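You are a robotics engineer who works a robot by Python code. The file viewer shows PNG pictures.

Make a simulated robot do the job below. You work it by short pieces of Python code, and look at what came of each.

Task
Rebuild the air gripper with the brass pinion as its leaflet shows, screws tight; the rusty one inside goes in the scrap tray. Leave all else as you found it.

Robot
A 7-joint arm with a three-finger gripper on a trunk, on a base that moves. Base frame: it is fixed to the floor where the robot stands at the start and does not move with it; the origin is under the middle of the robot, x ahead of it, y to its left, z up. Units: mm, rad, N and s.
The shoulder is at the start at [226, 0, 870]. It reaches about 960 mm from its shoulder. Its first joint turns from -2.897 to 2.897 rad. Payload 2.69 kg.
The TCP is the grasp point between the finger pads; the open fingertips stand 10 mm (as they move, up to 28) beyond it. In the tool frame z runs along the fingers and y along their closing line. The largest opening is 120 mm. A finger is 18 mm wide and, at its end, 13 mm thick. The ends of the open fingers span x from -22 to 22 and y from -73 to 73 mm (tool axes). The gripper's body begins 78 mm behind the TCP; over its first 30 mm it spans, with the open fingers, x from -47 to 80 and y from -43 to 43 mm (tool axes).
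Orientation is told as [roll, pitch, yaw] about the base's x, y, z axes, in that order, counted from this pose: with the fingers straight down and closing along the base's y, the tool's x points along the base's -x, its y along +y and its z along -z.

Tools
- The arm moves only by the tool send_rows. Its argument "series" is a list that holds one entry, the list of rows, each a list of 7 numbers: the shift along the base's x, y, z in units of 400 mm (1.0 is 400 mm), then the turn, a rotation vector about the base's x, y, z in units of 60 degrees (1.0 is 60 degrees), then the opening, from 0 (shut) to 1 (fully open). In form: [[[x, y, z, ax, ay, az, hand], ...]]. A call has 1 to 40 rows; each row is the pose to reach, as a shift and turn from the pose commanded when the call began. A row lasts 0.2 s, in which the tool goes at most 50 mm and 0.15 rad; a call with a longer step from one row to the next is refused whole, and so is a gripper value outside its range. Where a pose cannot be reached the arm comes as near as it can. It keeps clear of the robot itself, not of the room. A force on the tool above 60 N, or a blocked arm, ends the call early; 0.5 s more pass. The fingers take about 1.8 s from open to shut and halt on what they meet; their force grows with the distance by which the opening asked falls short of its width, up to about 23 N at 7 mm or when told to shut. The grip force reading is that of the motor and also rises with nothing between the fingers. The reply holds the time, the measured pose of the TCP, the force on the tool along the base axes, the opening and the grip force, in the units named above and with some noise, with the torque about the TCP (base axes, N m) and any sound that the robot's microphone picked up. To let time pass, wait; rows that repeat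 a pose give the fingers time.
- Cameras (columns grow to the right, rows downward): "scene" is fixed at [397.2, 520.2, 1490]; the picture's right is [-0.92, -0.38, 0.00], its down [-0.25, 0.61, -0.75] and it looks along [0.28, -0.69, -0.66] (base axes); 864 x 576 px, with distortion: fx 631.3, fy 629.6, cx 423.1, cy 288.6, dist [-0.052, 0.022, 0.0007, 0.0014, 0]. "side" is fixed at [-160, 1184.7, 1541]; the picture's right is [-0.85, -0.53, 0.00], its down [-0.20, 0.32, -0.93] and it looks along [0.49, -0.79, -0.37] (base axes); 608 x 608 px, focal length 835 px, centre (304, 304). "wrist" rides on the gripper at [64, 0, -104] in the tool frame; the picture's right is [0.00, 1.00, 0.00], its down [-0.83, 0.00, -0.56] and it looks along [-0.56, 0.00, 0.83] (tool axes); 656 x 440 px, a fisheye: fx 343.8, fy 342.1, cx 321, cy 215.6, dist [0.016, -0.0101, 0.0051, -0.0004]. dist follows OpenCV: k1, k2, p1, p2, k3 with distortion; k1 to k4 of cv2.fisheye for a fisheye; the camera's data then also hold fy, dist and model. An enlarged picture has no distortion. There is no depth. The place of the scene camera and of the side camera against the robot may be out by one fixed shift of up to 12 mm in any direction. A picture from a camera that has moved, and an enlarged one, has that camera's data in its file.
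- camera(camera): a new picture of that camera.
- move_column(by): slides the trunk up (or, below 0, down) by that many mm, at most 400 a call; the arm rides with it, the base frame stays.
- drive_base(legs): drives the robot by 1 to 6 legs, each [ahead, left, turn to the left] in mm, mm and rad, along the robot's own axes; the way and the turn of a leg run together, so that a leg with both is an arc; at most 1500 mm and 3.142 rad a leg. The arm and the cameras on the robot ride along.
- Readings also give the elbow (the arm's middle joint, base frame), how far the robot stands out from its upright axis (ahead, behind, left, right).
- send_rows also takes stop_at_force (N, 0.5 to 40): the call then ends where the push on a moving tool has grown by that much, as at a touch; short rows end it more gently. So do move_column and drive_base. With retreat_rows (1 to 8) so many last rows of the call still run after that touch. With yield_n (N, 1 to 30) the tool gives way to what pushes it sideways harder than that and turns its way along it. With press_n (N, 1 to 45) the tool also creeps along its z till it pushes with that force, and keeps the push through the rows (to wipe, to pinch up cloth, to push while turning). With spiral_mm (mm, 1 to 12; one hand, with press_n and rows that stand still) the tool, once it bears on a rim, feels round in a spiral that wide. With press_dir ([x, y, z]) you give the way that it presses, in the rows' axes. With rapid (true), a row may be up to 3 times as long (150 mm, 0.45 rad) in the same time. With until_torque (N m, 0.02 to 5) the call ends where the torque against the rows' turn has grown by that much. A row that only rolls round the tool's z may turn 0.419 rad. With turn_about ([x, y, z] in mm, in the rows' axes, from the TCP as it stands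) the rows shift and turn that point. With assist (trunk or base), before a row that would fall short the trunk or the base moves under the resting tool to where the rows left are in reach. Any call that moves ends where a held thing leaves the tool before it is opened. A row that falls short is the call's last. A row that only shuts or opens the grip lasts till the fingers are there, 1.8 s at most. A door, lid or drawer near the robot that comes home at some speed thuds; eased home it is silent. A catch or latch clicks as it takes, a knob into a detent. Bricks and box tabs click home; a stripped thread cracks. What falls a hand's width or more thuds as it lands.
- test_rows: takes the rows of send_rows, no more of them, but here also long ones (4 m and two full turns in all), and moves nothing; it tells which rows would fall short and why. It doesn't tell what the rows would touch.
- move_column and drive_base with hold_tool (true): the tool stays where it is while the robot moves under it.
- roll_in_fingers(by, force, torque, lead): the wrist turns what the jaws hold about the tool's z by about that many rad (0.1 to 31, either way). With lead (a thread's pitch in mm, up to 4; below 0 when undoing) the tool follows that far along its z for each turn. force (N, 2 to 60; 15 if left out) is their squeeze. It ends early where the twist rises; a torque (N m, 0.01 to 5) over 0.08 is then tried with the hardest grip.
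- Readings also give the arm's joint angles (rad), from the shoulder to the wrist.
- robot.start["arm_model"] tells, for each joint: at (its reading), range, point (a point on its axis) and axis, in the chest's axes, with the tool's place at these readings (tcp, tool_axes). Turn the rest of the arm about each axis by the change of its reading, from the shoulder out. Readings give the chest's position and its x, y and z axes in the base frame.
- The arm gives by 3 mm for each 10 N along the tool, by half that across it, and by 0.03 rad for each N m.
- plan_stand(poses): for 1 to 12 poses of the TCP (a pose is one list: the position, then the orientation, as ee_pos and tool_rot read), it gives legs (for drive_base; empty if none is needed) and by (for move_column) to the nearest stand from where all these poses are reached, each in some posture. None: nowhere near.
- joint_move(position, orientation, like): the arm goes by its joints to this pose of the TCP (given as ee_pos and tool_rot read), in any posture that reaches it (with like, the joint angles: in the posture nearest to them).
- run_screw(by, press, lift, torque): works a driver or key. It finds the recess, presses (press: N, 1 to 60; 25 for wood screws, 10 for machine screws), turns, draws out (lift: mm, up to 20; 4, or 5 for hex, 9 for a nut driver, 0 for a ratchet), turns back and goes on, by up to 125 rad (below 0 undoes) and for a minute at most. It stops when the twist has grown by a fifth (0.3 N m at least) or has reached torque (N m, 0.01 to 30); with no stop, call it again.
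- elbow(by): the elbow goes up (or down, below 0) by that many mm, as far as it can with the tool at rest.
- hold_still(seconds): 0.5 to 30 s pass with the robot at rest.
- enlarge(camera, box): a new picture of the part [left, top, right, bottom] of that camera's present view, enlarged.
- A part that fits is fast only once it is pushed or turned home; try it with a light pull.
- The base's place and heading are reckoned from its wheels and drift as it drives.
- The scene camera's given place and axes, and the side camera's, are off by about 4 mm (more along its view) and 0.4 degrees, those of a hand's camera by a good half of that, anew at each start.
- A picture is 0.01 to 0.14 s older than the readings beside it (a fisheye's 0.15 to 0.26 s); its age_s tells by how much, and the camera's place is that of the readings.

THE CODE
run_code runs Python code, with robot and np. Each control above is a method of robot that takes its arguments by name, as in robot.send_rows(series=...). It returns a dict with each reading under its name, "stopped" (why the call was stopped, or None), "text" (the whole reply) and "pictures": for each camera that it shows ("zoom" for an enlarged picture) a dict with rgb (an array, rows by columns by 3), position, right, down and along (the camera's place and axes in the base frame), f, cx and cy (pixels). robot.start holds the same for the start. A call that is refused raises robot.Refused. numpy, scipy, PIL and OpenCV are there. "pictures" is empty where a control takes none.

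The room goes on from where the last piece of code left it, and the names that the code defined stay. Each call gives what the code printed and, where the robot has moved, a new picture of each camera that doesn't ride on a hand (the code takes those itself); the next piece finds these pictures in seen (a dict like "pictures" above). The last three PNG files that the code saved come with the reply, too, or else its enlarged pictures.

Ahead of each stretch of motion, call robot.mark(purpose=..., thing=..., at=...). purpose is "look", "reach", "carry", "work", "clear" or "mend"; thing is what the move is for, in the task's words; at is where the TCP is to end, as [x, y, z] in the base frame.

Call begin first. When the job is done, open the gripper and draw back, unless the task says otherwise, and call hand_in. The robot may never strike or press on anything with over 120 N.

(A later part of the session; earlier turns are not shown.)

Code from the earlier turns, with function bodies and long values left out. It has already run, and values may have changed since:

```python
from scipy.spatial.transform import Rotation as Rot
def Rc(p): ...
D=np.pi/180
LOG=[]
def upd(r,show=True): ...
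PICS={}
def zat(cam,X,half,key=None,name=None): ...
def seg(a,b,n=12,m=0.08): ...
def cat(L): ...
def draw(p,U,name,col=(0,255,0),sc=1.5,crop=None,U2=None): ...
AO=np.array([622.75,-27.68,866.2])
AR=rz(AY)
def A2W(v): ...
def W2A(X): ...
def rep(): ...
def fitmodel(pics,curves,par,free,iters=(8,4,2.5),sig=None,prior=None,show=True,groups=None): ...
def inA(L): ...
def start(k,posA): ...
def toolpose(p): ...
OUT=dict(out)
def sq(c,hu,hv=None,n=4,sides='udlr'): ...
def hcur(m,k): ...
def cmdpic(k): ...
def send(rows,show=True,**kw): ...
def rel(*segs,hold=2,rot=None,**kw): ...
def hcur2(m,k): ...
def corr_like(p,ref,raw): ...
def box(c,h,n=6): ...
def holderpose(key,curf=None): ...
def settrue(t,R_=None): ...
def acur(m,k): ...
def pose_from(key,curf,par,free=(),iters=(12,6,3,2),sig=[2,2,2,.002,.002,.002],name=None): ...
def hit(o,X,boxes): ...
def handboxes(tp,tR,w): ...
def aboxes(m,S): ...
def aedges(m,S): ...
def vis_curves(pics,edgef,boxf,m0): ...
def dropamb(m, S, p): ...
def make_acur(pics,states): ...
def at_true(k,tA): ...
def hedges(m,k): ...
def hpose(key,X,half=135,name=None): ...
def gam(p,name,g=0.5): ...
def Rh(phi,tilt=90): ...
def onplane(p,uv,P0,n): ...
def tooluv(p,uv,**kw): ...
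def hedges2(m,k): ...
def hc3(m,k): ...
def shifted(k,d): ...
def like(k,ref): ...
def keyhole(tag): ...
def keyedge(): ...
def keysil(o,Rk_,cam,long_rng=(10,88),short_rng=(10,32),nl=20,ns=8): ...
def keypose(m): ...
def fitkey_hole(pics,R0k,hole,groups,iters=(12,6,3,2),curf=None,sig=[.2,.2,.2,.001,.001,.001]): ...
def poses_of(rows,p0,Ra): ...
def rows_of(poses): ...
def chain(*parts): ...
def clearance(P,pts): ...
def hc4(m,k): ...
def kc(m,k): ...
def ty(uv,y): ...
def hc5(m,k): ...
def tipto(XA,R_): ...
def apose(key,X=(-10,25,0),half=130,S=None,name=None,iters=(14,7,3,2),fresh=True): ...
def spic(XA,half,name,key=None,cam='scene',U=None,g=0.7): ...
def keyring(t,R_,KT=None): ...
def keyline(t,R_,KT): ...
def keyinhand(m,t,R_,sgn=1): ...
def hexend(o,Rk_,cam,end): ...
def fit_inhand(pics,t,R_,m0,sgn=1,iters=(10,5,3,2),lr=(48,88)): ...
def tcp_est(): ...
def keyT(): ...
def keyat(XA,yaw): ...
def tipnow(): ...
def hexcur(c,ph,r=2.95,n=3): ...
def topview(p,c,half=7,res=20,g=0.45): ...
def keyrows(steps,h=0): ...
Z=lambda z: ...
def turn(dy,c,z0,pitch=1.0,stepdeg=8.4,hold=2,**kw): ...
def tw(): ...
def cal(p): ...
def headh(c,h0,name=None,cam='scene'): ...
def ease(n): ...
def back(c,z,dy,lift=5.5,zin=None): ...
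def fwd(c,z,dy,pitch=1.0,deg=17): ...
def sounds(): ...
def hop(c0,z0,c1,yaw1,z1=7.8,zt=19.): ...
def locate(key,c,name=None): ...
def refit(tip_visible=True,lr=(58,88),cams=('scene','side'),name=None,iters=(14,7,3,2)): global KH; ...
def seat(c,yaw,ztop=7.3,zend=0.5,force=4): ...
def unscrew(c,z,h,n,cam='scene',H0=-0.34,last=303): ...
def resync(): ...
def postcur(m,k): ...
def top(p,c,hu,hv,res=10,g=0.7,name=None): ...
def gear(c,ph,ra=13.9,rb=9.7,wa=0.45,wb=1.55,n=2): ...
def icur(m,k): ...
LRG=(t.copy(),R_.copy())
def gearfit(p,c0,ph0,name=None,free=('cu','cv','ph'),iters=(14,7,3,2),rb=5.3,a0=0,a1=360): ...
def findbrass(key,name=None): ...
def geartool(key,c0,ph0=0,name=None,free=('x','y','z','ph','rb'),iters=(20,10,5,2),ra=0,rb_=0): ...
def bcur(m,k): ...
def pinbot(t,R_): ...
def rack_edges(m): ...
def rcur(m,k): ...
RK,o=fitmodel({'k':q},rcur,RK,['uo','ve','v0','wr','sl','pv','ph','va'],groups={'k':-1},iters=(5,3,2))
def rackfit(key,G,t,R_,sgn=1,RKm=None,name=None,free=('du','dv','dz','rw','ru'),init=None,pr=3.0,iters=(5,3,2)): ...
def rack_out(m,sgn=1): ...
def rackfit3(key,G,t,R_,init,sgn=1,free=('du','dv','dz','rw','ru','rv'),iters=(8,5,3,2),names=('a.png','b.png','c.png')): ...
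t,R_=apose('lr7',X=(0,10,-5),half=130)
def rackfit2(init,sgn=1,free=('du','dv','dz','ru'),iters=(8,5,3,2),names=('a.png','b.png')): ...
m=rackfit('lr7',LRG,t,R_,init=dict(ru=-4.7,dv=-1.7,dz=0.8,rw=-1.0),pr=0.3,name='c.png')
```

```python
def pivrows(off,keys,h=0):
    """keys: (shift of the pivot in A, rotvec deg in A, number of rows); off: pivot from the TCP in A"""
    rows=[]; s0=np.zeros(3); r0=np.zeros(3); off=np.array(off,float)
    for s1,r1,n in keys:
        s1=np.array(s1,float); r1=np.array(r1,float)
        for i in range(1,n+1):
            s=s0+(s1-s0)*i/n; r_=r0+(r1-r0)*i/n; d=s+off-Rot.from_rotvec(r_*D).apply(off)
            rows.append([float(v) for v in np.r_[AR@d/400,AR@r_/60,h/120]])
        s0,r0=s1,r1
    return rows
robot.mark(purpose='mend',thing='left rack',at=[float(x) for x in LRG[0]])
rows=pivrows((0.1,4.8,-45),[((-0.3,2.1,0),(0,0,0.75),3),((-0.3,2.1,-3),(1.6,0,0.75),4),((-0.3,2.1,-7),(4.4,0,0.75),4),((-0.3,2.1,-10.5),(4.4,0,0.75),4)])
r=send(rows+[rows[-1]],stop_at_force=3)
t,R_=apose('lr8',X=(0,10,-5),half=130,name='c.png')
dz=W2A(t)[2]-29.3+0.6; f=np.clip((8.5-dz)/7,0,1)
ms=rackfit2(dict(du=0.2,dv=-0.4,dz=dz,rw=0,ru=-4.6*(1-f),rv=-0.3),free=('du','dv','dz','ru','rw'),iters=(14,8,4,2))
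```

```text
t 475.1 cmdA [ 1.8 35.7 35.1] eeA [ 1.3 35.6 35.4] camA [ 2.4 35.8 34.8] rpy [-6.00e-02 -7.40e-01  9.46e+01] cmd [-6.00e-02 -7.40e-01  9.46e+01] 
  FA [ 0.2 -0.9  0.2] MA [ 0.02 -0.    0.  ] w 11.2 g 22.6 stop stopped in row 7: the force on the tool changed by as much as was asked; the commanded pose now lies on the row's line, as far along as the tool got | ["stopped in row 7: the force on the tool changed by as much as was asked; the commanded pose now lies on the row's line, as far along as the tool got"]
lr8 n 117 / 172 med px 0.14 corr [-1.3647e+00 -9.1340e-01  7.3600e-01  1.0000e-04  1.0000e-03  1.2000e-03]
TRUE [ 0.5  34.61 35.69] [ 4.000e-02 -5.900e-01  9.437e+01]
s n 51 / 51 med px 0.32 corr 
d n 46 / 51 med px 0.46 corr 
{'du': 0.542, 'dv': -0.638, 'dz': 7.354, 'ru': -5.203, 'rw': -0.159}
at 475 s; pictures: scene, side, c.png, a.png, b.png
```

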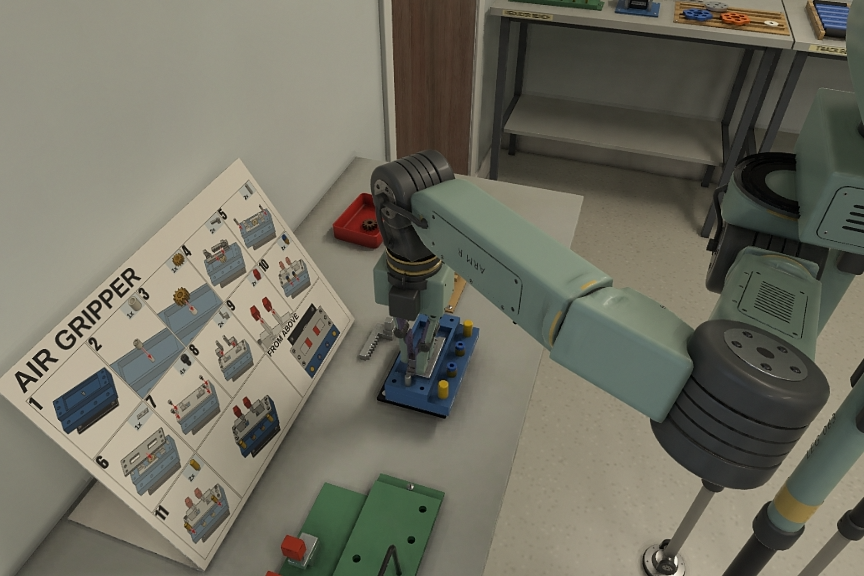

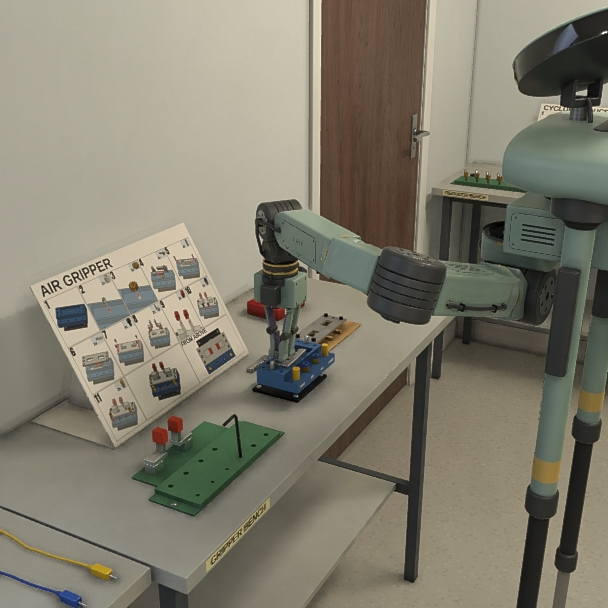

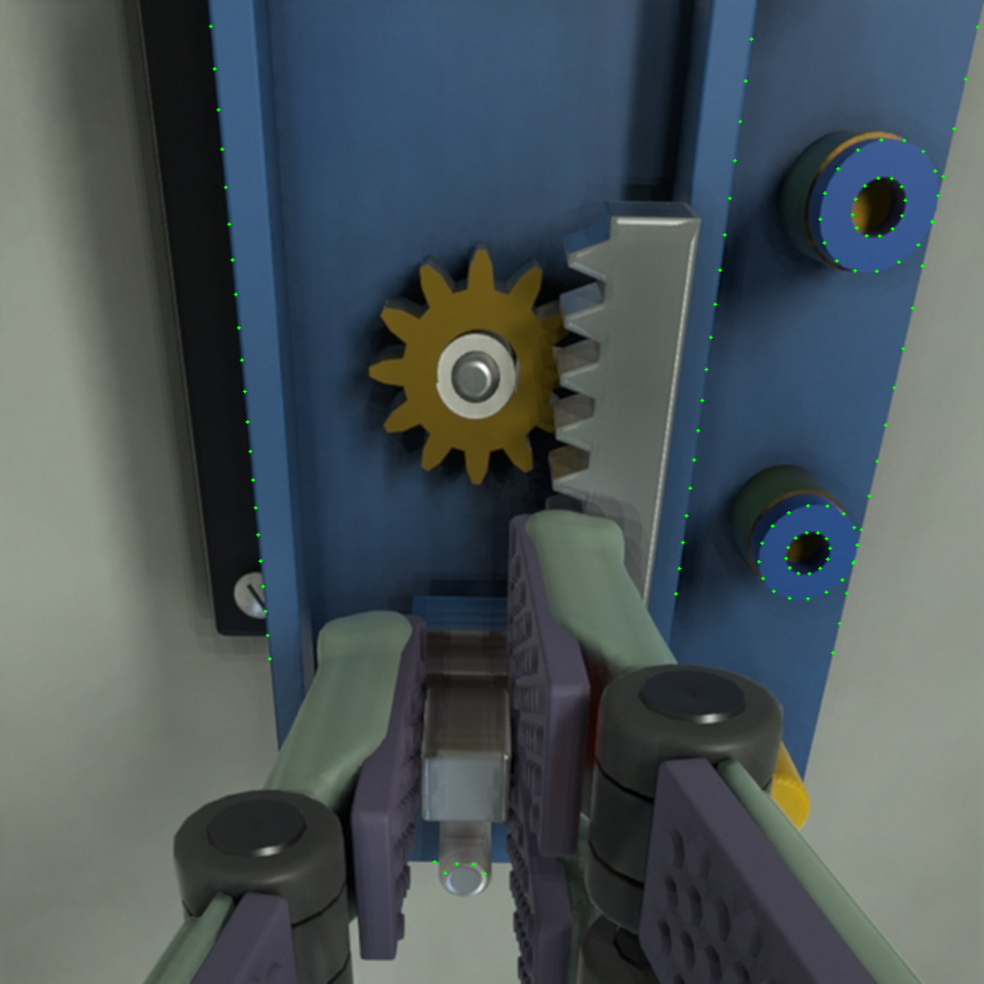

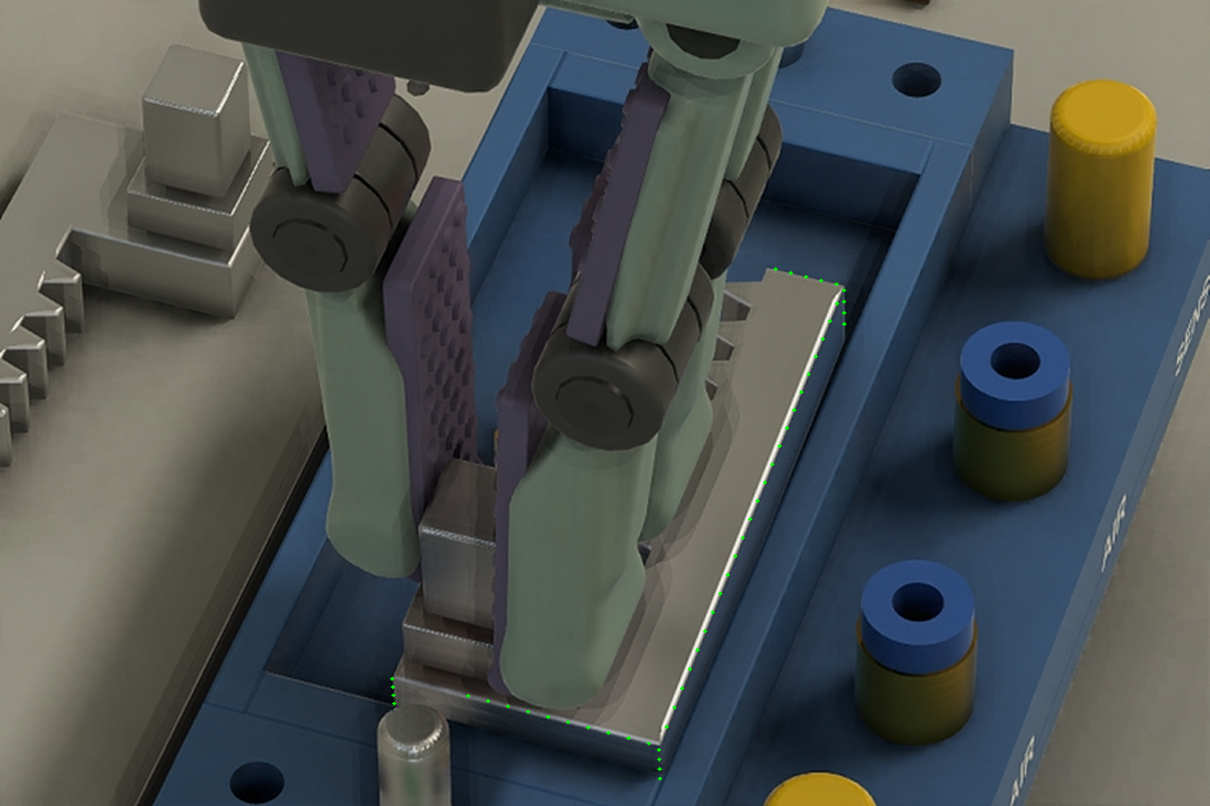

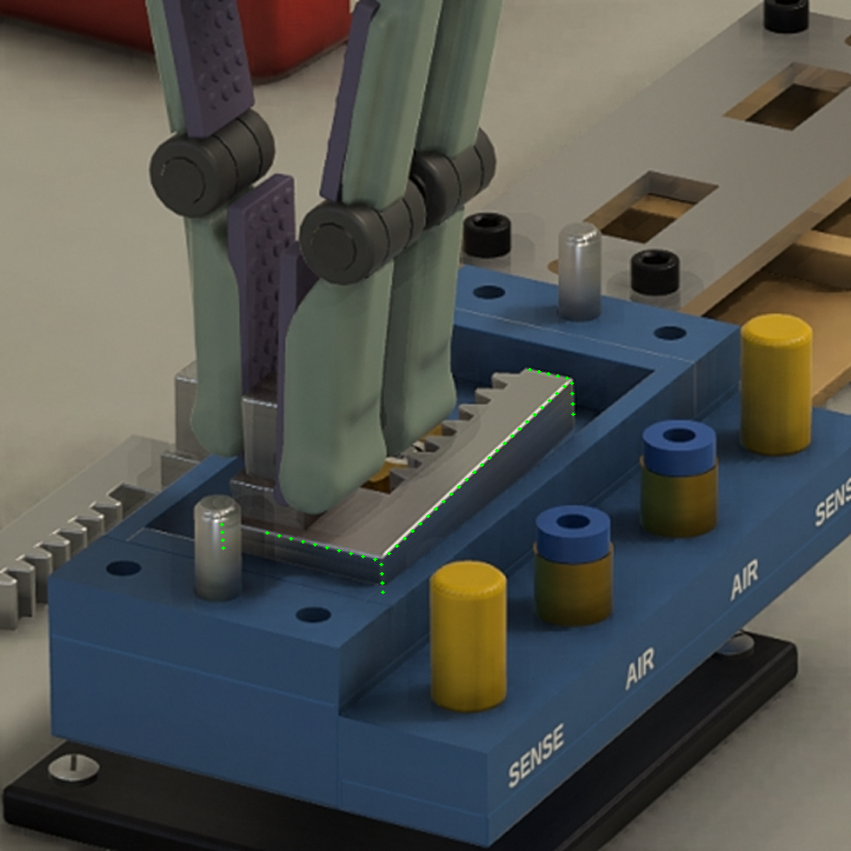

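```python
zat('wrist',A2W((-7,2,-6)),40,'z'); gam(PICS['z'],'a.png',0.55)
qz=dict(PICS['z']); 
# same camera correction as the wide picture
o=OUT['lr8']; raw=PICS['lr8']; dR=Rc(raw).T@Rc(o); qz['position']=o['position']; qz['right'],qz['down'],qz['along']=Rc(PICS['z'])@dR; qz.pop('w',None)
def pcur(m,k):
    X,T=cat([e for i,e in enumerate(gear((0,0,0),m['ph'],n=3)) if i//2 not in (5,6,7)]); Rg=Rot.from_euler('xy',[m['a'],m['b']],degrees=True).as_matrix()
    return (X@Rg.T*m['s']+[m['cu'],m['cv'],m['cz']])@AR.T+AO,T@Rg.T@AR.T
pm,oo=fitmodel({'k':qz},pcur,dict(cu=-0.5,cv=-0.5,cz=-6.1,ph=0,a=0,b=0,s=1.0107),['cu','cv','ph','cz','a','b'],groups={'k':-1},iters=(14,8,4,2))
top(qz,(-7,2,-6.1),16,16,res=25,g=0.55,name='b.png')
top(OUT['lr_g'],(-7,2,-6.1),16,16,res=25,g=0.55,name='c.png');
```

```text
k n 37 / 54 med px 0.45 corr 
{'cu': -0.591, 'cv': -0.675, 'ph': 0.174, 'cz': -5.677, 'a': -0.105, 'b': -0.203}
at 475 s; pictures: a.png, b.png, c.png
```

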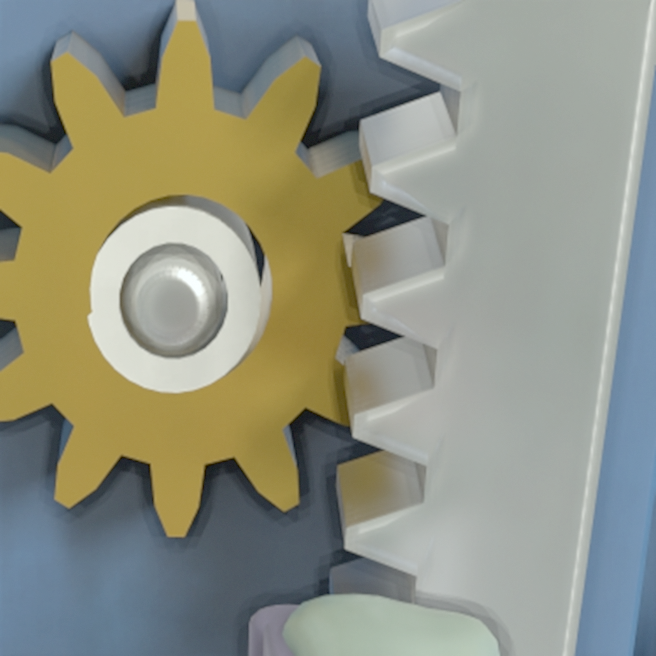

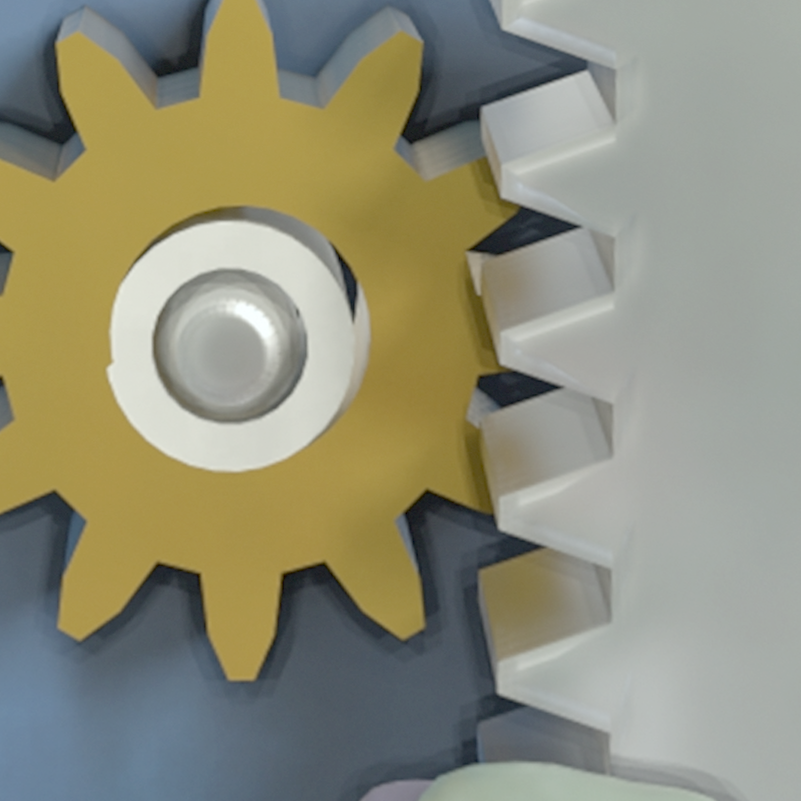

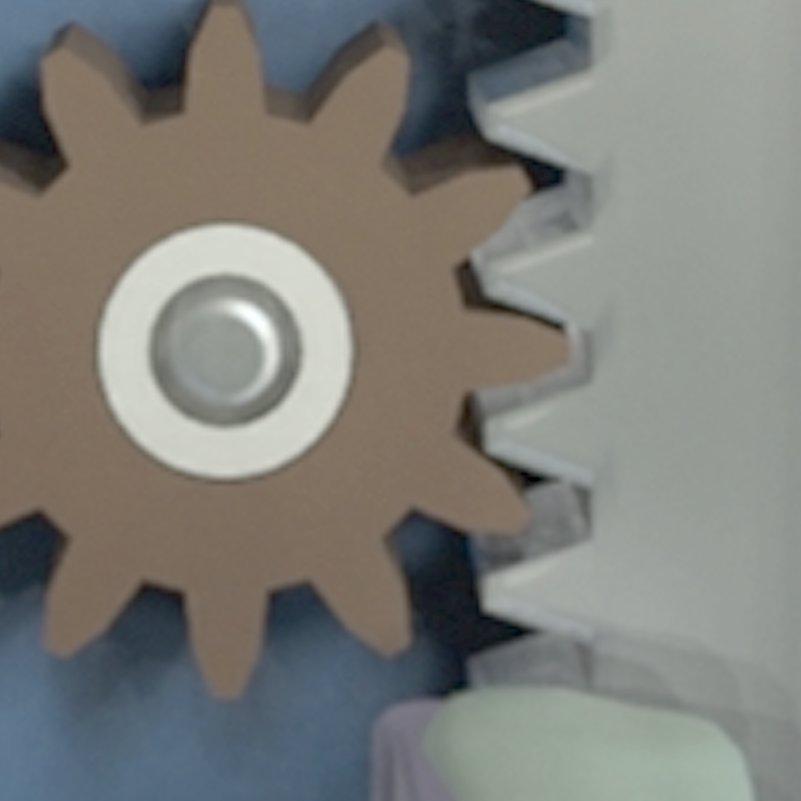

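```python
def wrack(key,ms):
    t,R_=apose(key,X=(0,10,-5),half=130)
    m=rackfit(key,LRG,t,R_,init=None,pr=0.3) if False else None
    return t,R_
def pinfit(key,c=(-0.5,-0.5),ph=0,skip=(5,6,7),name=None,X=(-7,2,-6)):
    zat('wrist',A2W(X),40,'z'); qz=dict(PICS['z']); o=OUT[key]; dR=Rc(PICS[key]).T@Rc(o); qz['position']=o['position']; qz['right'],qz['down'],qz['along']=Rc(PICS['z'])@dR; qz.pop('w',None)
    def pcur(m,k):
        X,T=cat([e for i,e in enumerate(gear((0,0,0),m['ph'],n=3)) if i//2 not in skip]); return (X*1.0107+[m['cu'],m['cv'],-6.1])@AR.T+AO,T@AR.T
    pm,oo=fitmodel({'k':qz},pcur,dict(cu=c[0],cv=c[1],ph=ph),['cu','cv','ph'],groups={'k':-1},iters=(20,10,4,2))
    if name: top(qz,(X[0],X[1],-6.1),17,17,res=25,g=0.55,name=name)
    return pm
rows=pivrows((0,0,-45),[((-0.55,-0.1,-0.2),(0,0,0.1),2),((-0.65,-1.2,-0.9),(0,0,0.1),5),((-0.65,-0.1,-1.7),(0,0,0.1),5)])
r=send(rows+[rows[-1]]*2,stop_at_force=6)
t,R_=apose('lr9',X=(0,10,-5),half=130)
ms=rackfit2(dict(du=0.,dv=-0.6,dz=W2A(t)[2]-28.3,rw=0,ru=-5.3,rv=-0.3),free=('du','dv','dz','ru','rw'),iters=(14,8,4,2),names=('a.png','b.png'))
pm=pinfit('lr9',name='c.png')
```

```text
t 478.0 cmdA [ 1.2 35.6 33.4] eeA [ 1.  35.6 34.9] camA [ 2.7 36.2 32.4] rpy [ 0.11 -1.03 94.6 ] cmd [-6.00e-02 -7.40e-01  9.47e+01] 
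  FA [ 1.1 -1.3  2. ] MA [-0.12 -0.02  0.01] w 11.2 g 22.6 stop None | []
lr9 n 116 / 172 med px 0.12 corr [-1.3902e+00 -8.3440e-01  2.0508e+00 -1.7000e-03  5.0000e-04  2.7000e-03]
TRUE [ 0.1 34.6 35.3] [ 3.000e-02 -8.800e-01  9.441e+01]
s n 50 / 51 med px 0.34 corr 
d n 45 / 51 med px 0.47 corr 
{'du': 0.228, 'dv': -0.742, 'dz': 6.905, 'ru': -5.78, 'rw': -0.236}
k n 36 / 54 med px 0.41 corr 
{'cu': -0.638, 'cv': -0.533, 'ph': 0.211}
at 478 s; pictures: scene, side, a.png, b.png, c.png
```

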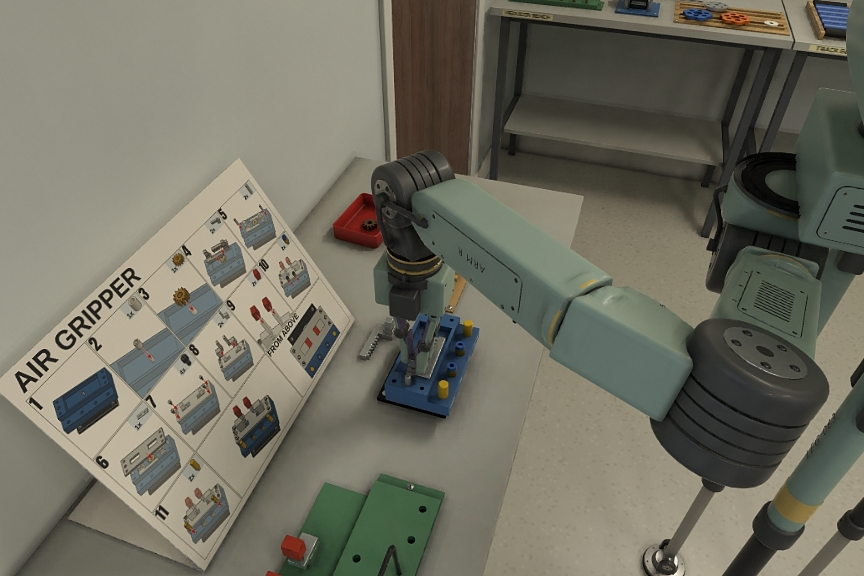

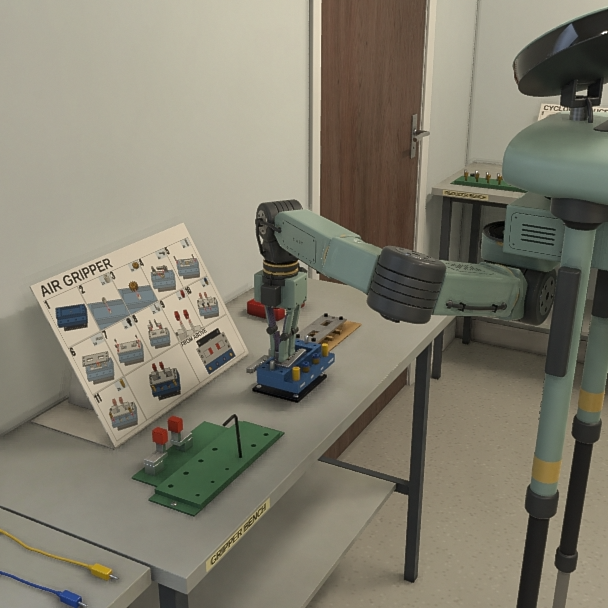

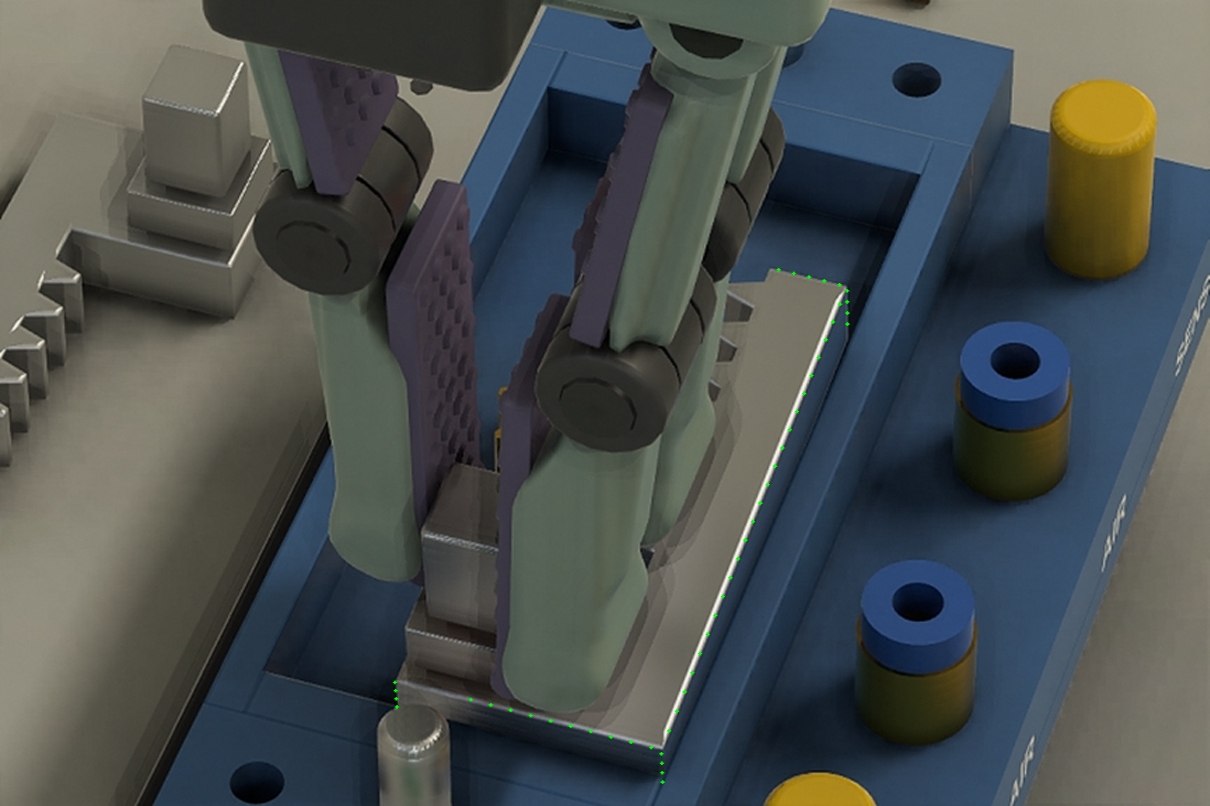

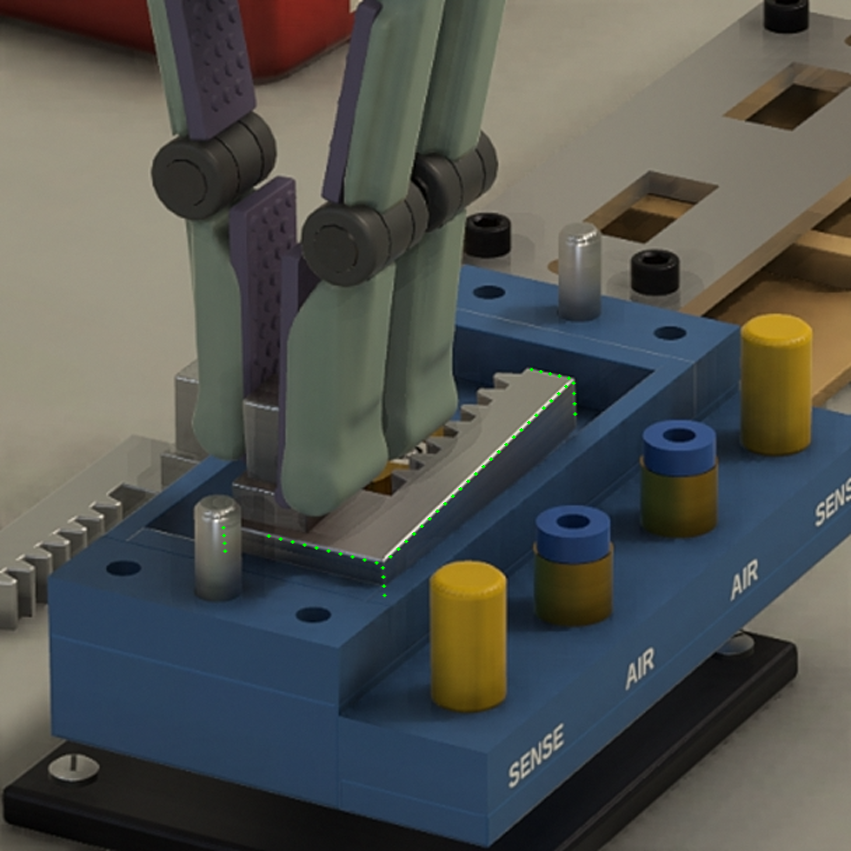

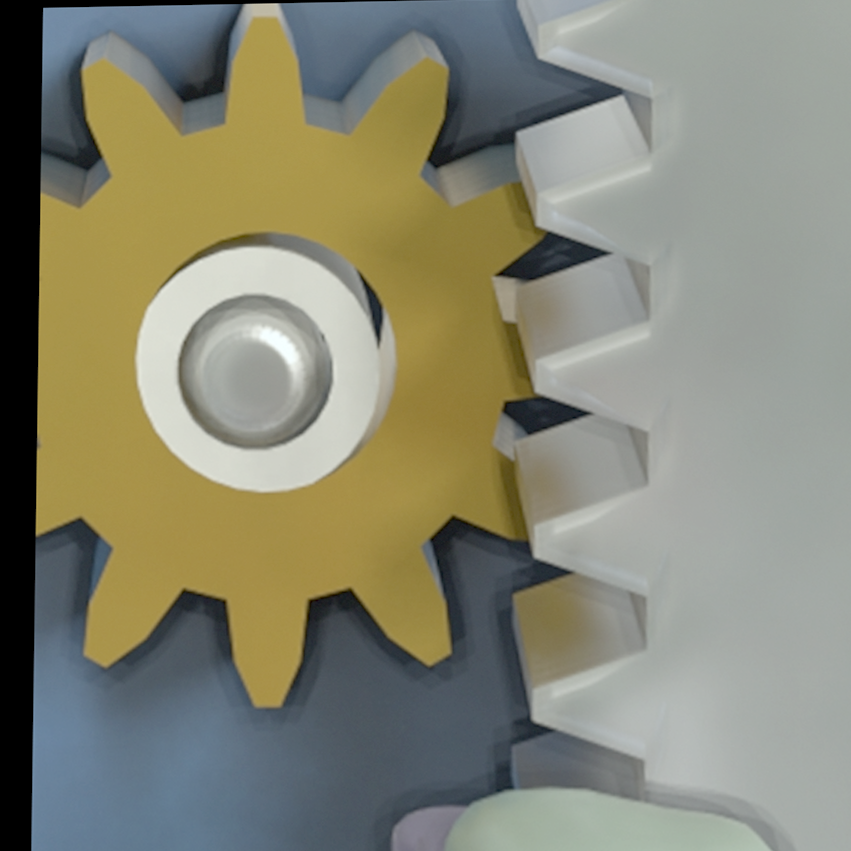

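```python
rows=pivrows((0,0,-45),[((0,-1.8,-0.2),(0,0,0),6)])
r=send(rows+[rows[-1]]*2,stop_at_force=7)
t,R_=apose('lr10',X=(0,10,-5),half=130)
ms=rackfit2(dict(du=0.2,dv=-2.3,dz=W2A(t)[2]-28.4,rw=-0.2,ru=-5.5,rv=-0.3),free=('du','dv','dz','ru','rw'),iters=(14,8,4,2),names=('a.png',None))
pm=pinfit('lr10',name='c.png')
```

```text
t 479.8 cmdA [ 1.2 33.8 33.2] eeA [ 1.3 34.4 34. ] camA [ 2.2 34.6 32.2] rpy [ 0.   -1.15 94.65] cmd [-6.00e-02 -7.40e-01  9.47e+01] 
  FA [ 1.1  0.3 -0.7] MA [-0.   -0.03  0.  ] w 11.2 g 22.7 stop None | []
lr10 n 114 / 169 med px 0.12 corr [-1.2443e+00 -8.2110e-01  1.1572e+00 -2.0000e-04 -2.0000e-04  2.2000e-03]
TRUE [ 0.11 33.07 34.38] [-1.000e-02 -1.150e+00  9.447e+01]
s n 51 / 51 med px 0.3 corr 
d n 47 / 51 med px 0.39 corr 
{'du': 0.239, 'dv': -2.379, 'dz': 5.95, 'ru': -6.135, 'rw': -0.217}
k n 35 / 54 med px 0.52 corr 
{'cu': -0.517, 'cv': -0.618, 'ph': 0.491}
at 480 s; pictures: scene, side, a.png, c.png
```

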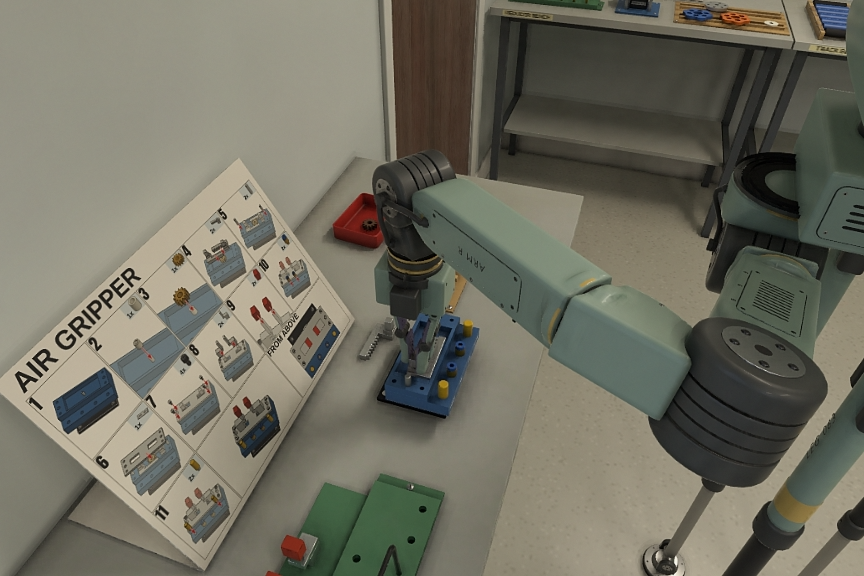

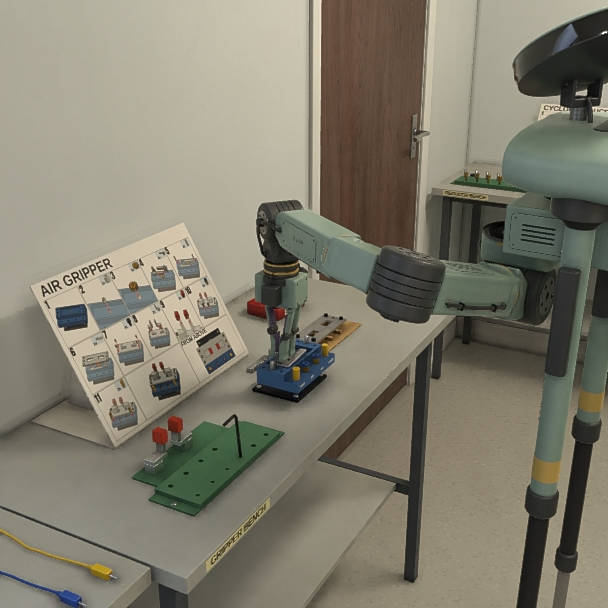

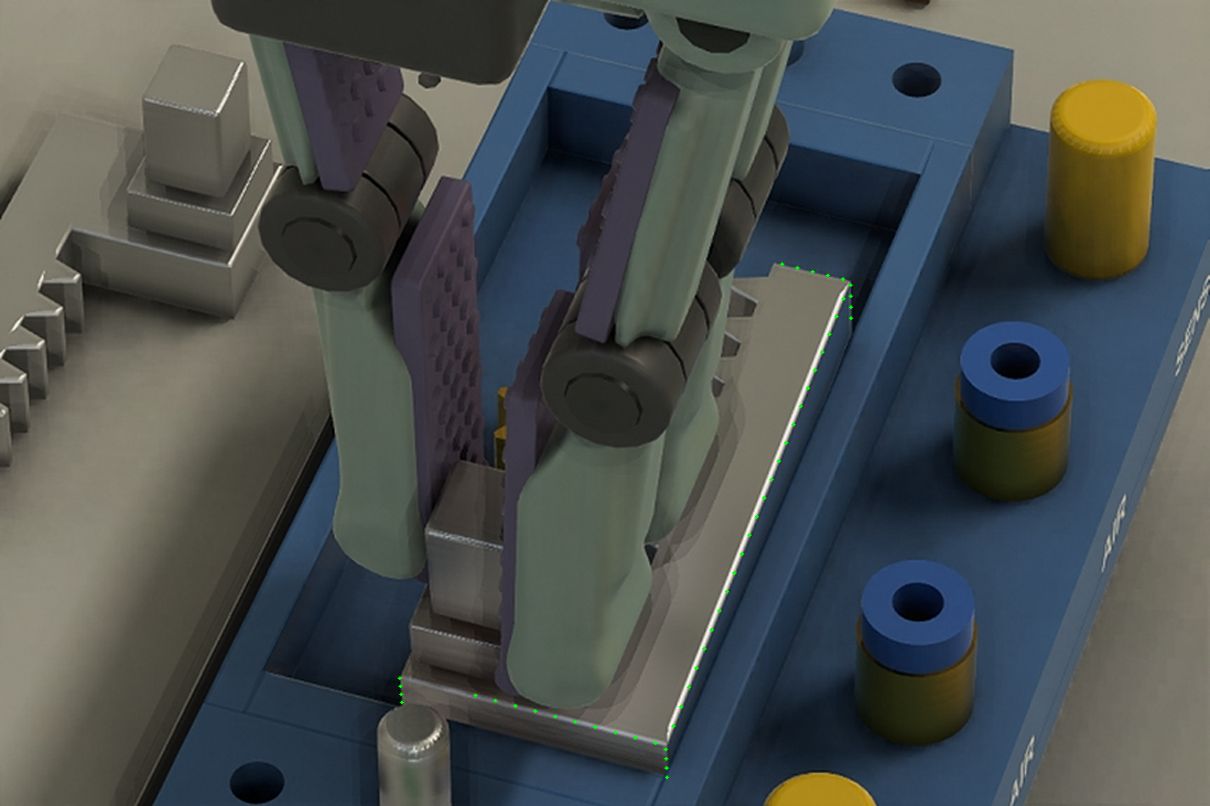

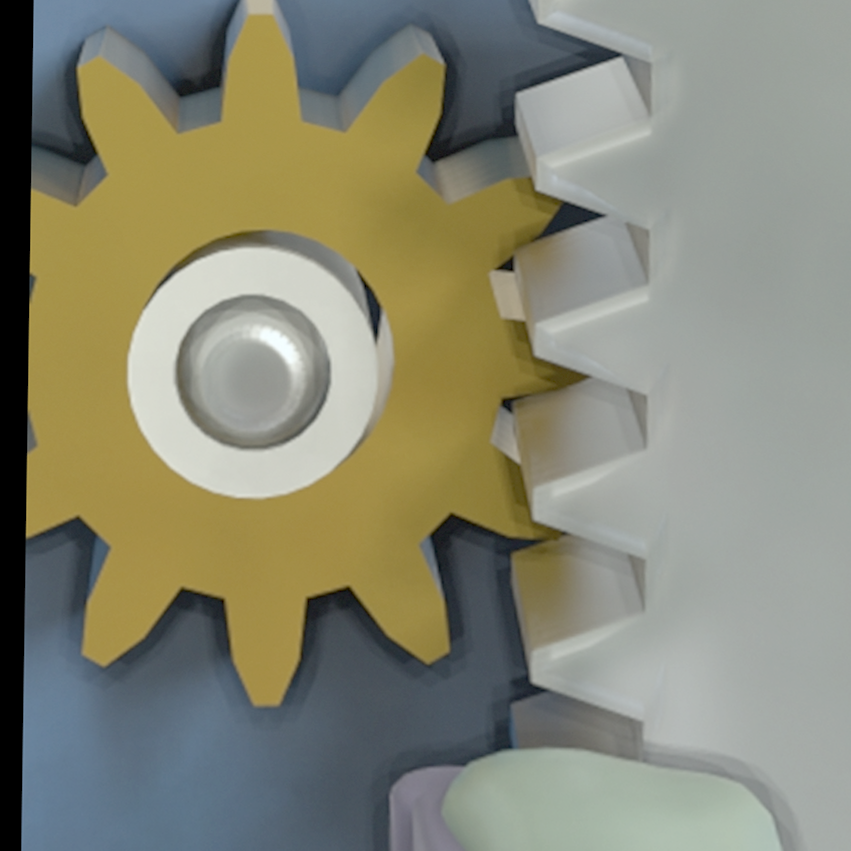

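```python
rows=pivrows((0.1,4.5,-44.7),[((0.05,0.8,-0.2),(0,0,0),2),((0.1,0.95,-1.6),(1.6,0,0),3),((0.15,1.2,-4.8),(5.9,0,0),5),((0.15,1.2,-8),(5.9,0,0),4)])
r=send(rows+[rows[-1]],stop_at_force=4)
t,R_=apose('lr11',X=(0,10,-5),half=130,name='b.png')
dz=W2A(t)[2]-28.4; f=np.clip((6-dz)/5,0,1)
ms=rackfit2(dict(du=0.2,dv=-1.3,dz=max(dz,0),rw=-0.2,ru=-6*(1-f),rv=-0.3),free=('du','dv','dz','ru','rw'),iters=(14,8,4,2),names=('a.png',None))
pm=pinfit('lr11',name='c.png')
```

```text
t 482.1 cmdA [ 0.6 32.5 30.7] eeA [ 0.2 33.3 31. ] camA [ 0.9 31.8 30.4] rpy [-0.17 -4.76 94.88] cmd [-0.17 -4.76 94.88] 
  FA [ 0.4  0.7 -1.4] MA [ 0.03 -0.03 -0.01] w 11.2 g 22.8 stop stopped in row 9: the force on the tool changed by as much as was asked; the commanded pose now lies on the row's line, as far along as the tool got | ["stopped in row 9: the force on the tool changed by as much as was asked; the commanded pose now lies on the row's line, as far along as the tool got"]
lr11 n 108 / 169 med px 0.13 corr [-8.050e-01 -7.830e-01  7.273e-01 -5.000e-04  1.700e-03 -6.000e-04]
TRUE [ 0.06 31.84 31.43] [-0.29 -4.77 94.78]
s n 43 / 51 med px 0.14 corr 
d n 42 / 51 med px 0.01 corr 
{'du': 0.181, 'dv': -2.635, 'dz': 3.727, 'ru': -8.96, 'rw': 0.012}
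k n 33 / 54 med px 0.37 corr 
{'cu': -0.319, 'cv': -0.777, 'ph': 2.897}
at 482 s; pictures: scene, side, b.png, a.png, c.png
```

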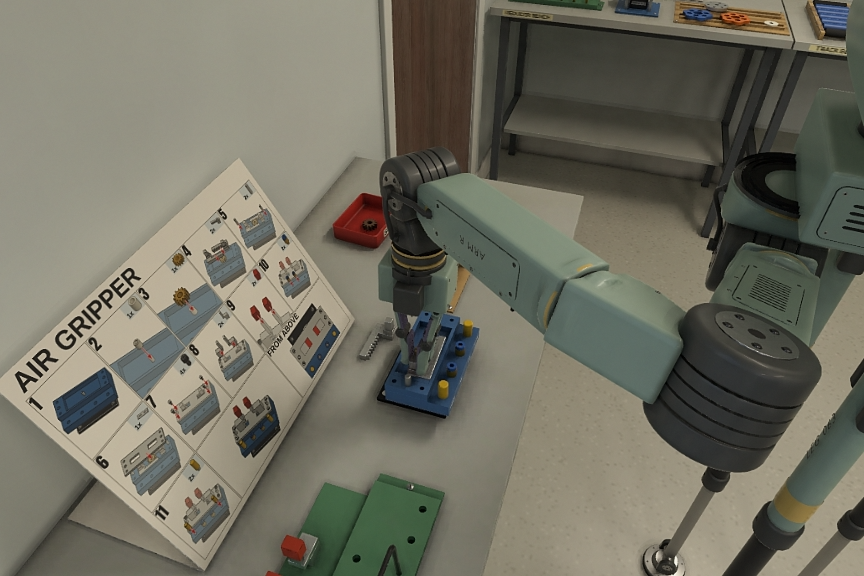

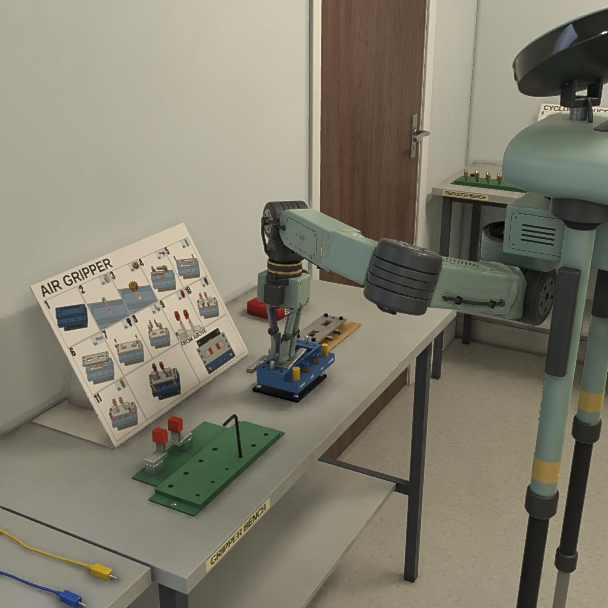

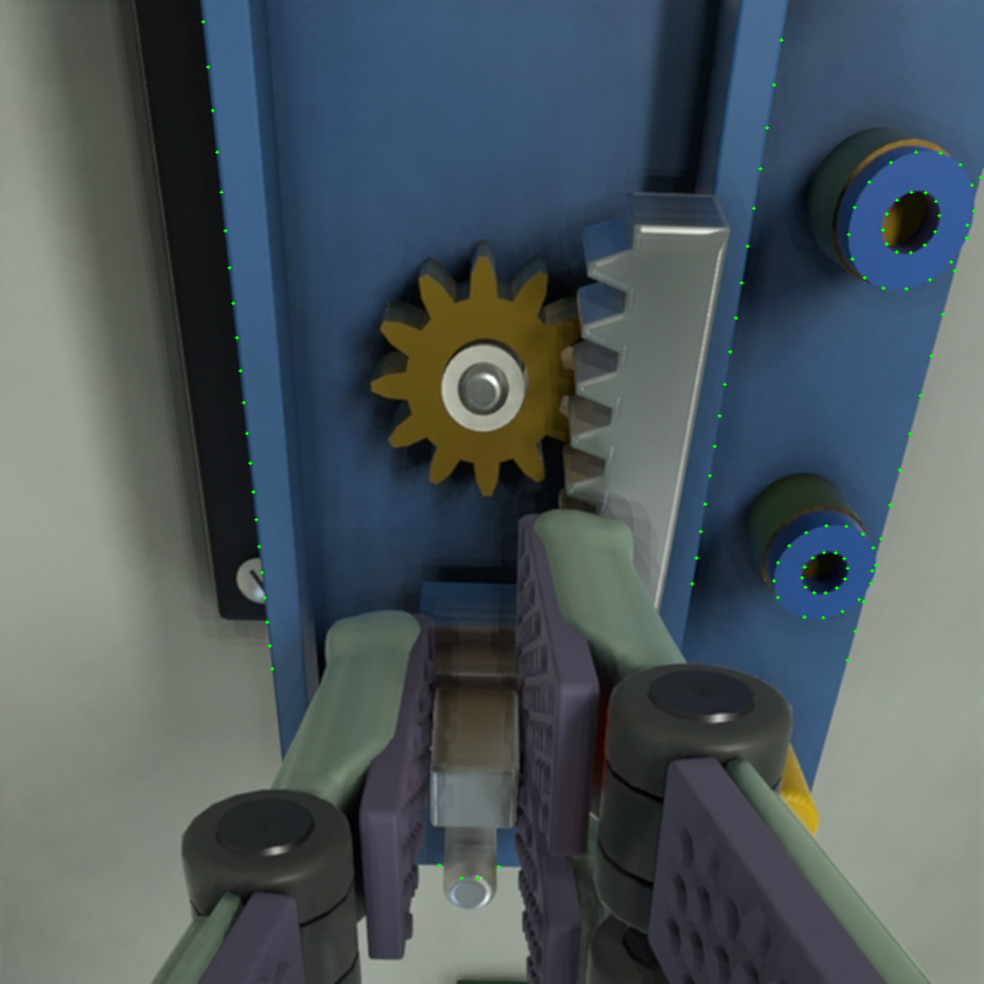

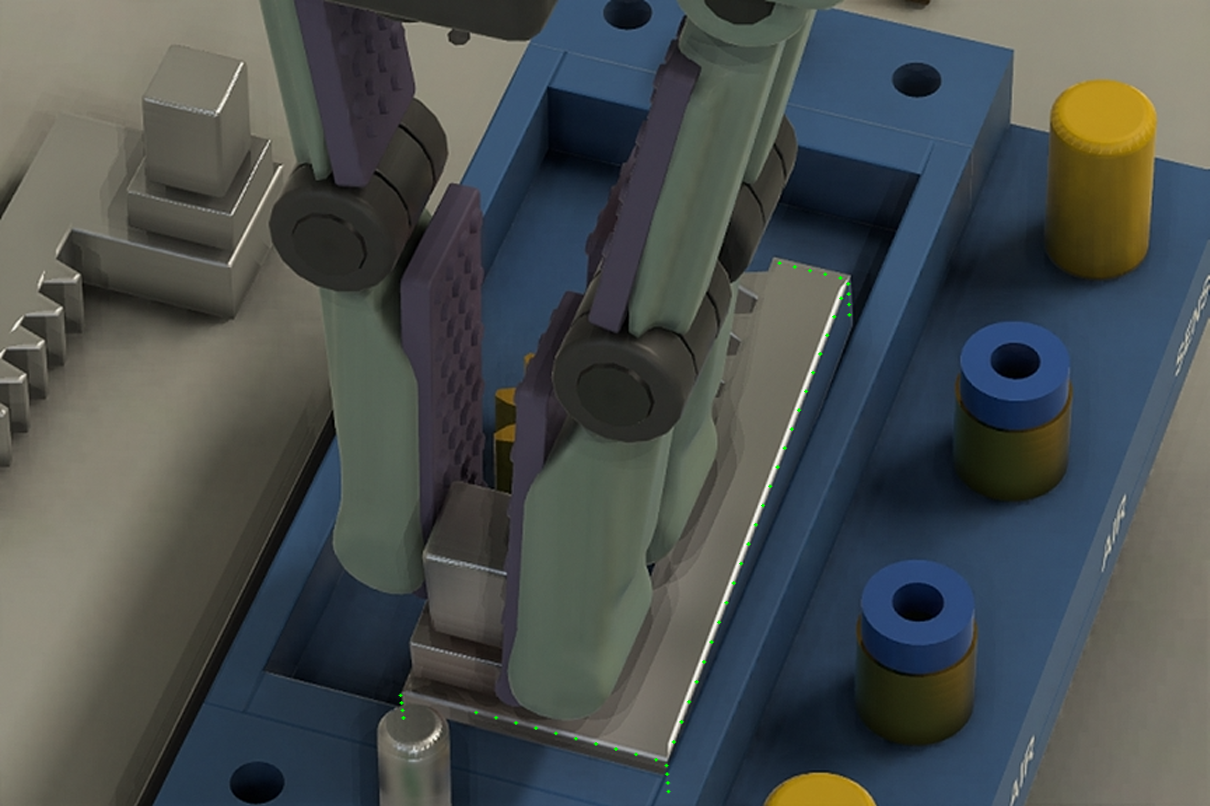

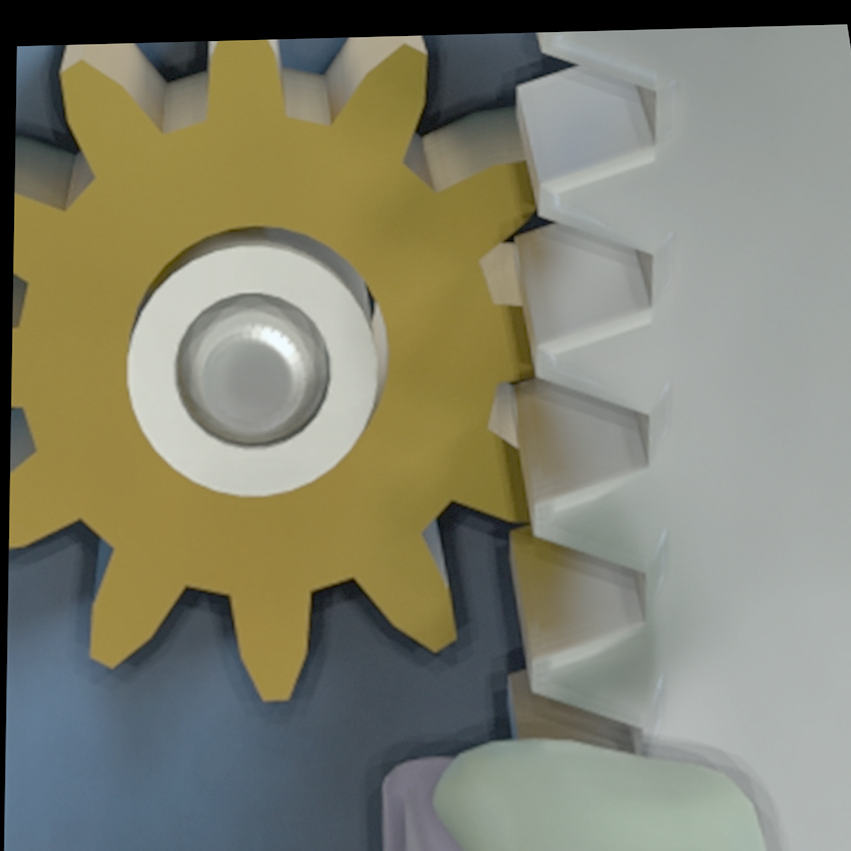

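```python
off=np.array((0.2,-3,-6.1))-W2A(t)
rows=pivrows(off,[((0,1.55,0.05),(3,0,0),5)])
r=send(rows+[rows[-1]]*3,stop_at_force=5)
t,R_=apose('lr12',X=(0,10,-5),half=130)
ms=rackfit2(dict(du=0.2,dv=-0.9,dz=5.9,rw=0,ru=-6,rv=-0.3),free=('du','dv','dz','ru','rw'),iters=(14,8,4,2),names=('a.png',None))
pm=pinfit('lr12',c=(-0.3,-0.6),ph=2,name='c.png')
```

```text
t 483.9 cmdA [ 0.6 32.1 32.5] eeA [ 1.8 32.6 32. ] camA [ 1.9 32.8 32. ] rpy [-0.11 -8.31 94.88] cmd [-0.24 -7.75 94.89] 
  FA [ 0.1 -1.  -1.1] MA [-0.03  0.   -0.01] w 11.2 g 23.3 stop None | []
lr12 n 111 / 176 med px 0.13 corr [-5.030e-01 -6.464e-01  6.857e-01 -1.800e-03  9.000e-04  5.000e-04]
TRUE [ 0.32 31.4  33.14] [-0.23 -8.26 94.82]
s n 51 / 51 med px 0.22 corr 
d n 46 / 51 med px 0.5 corr 
{'du': 0.422, 'dv': -0.876, 'dz': 5.697, 'ru': -6.343, 'rw': -0.207}
k n 36 / 54 med px 0.43 corr 
{'cu': -0.07, 'cv': -0.242, 'ph': 1.423}
at 484 s; pictures: scene, side, a.png, c.png
```

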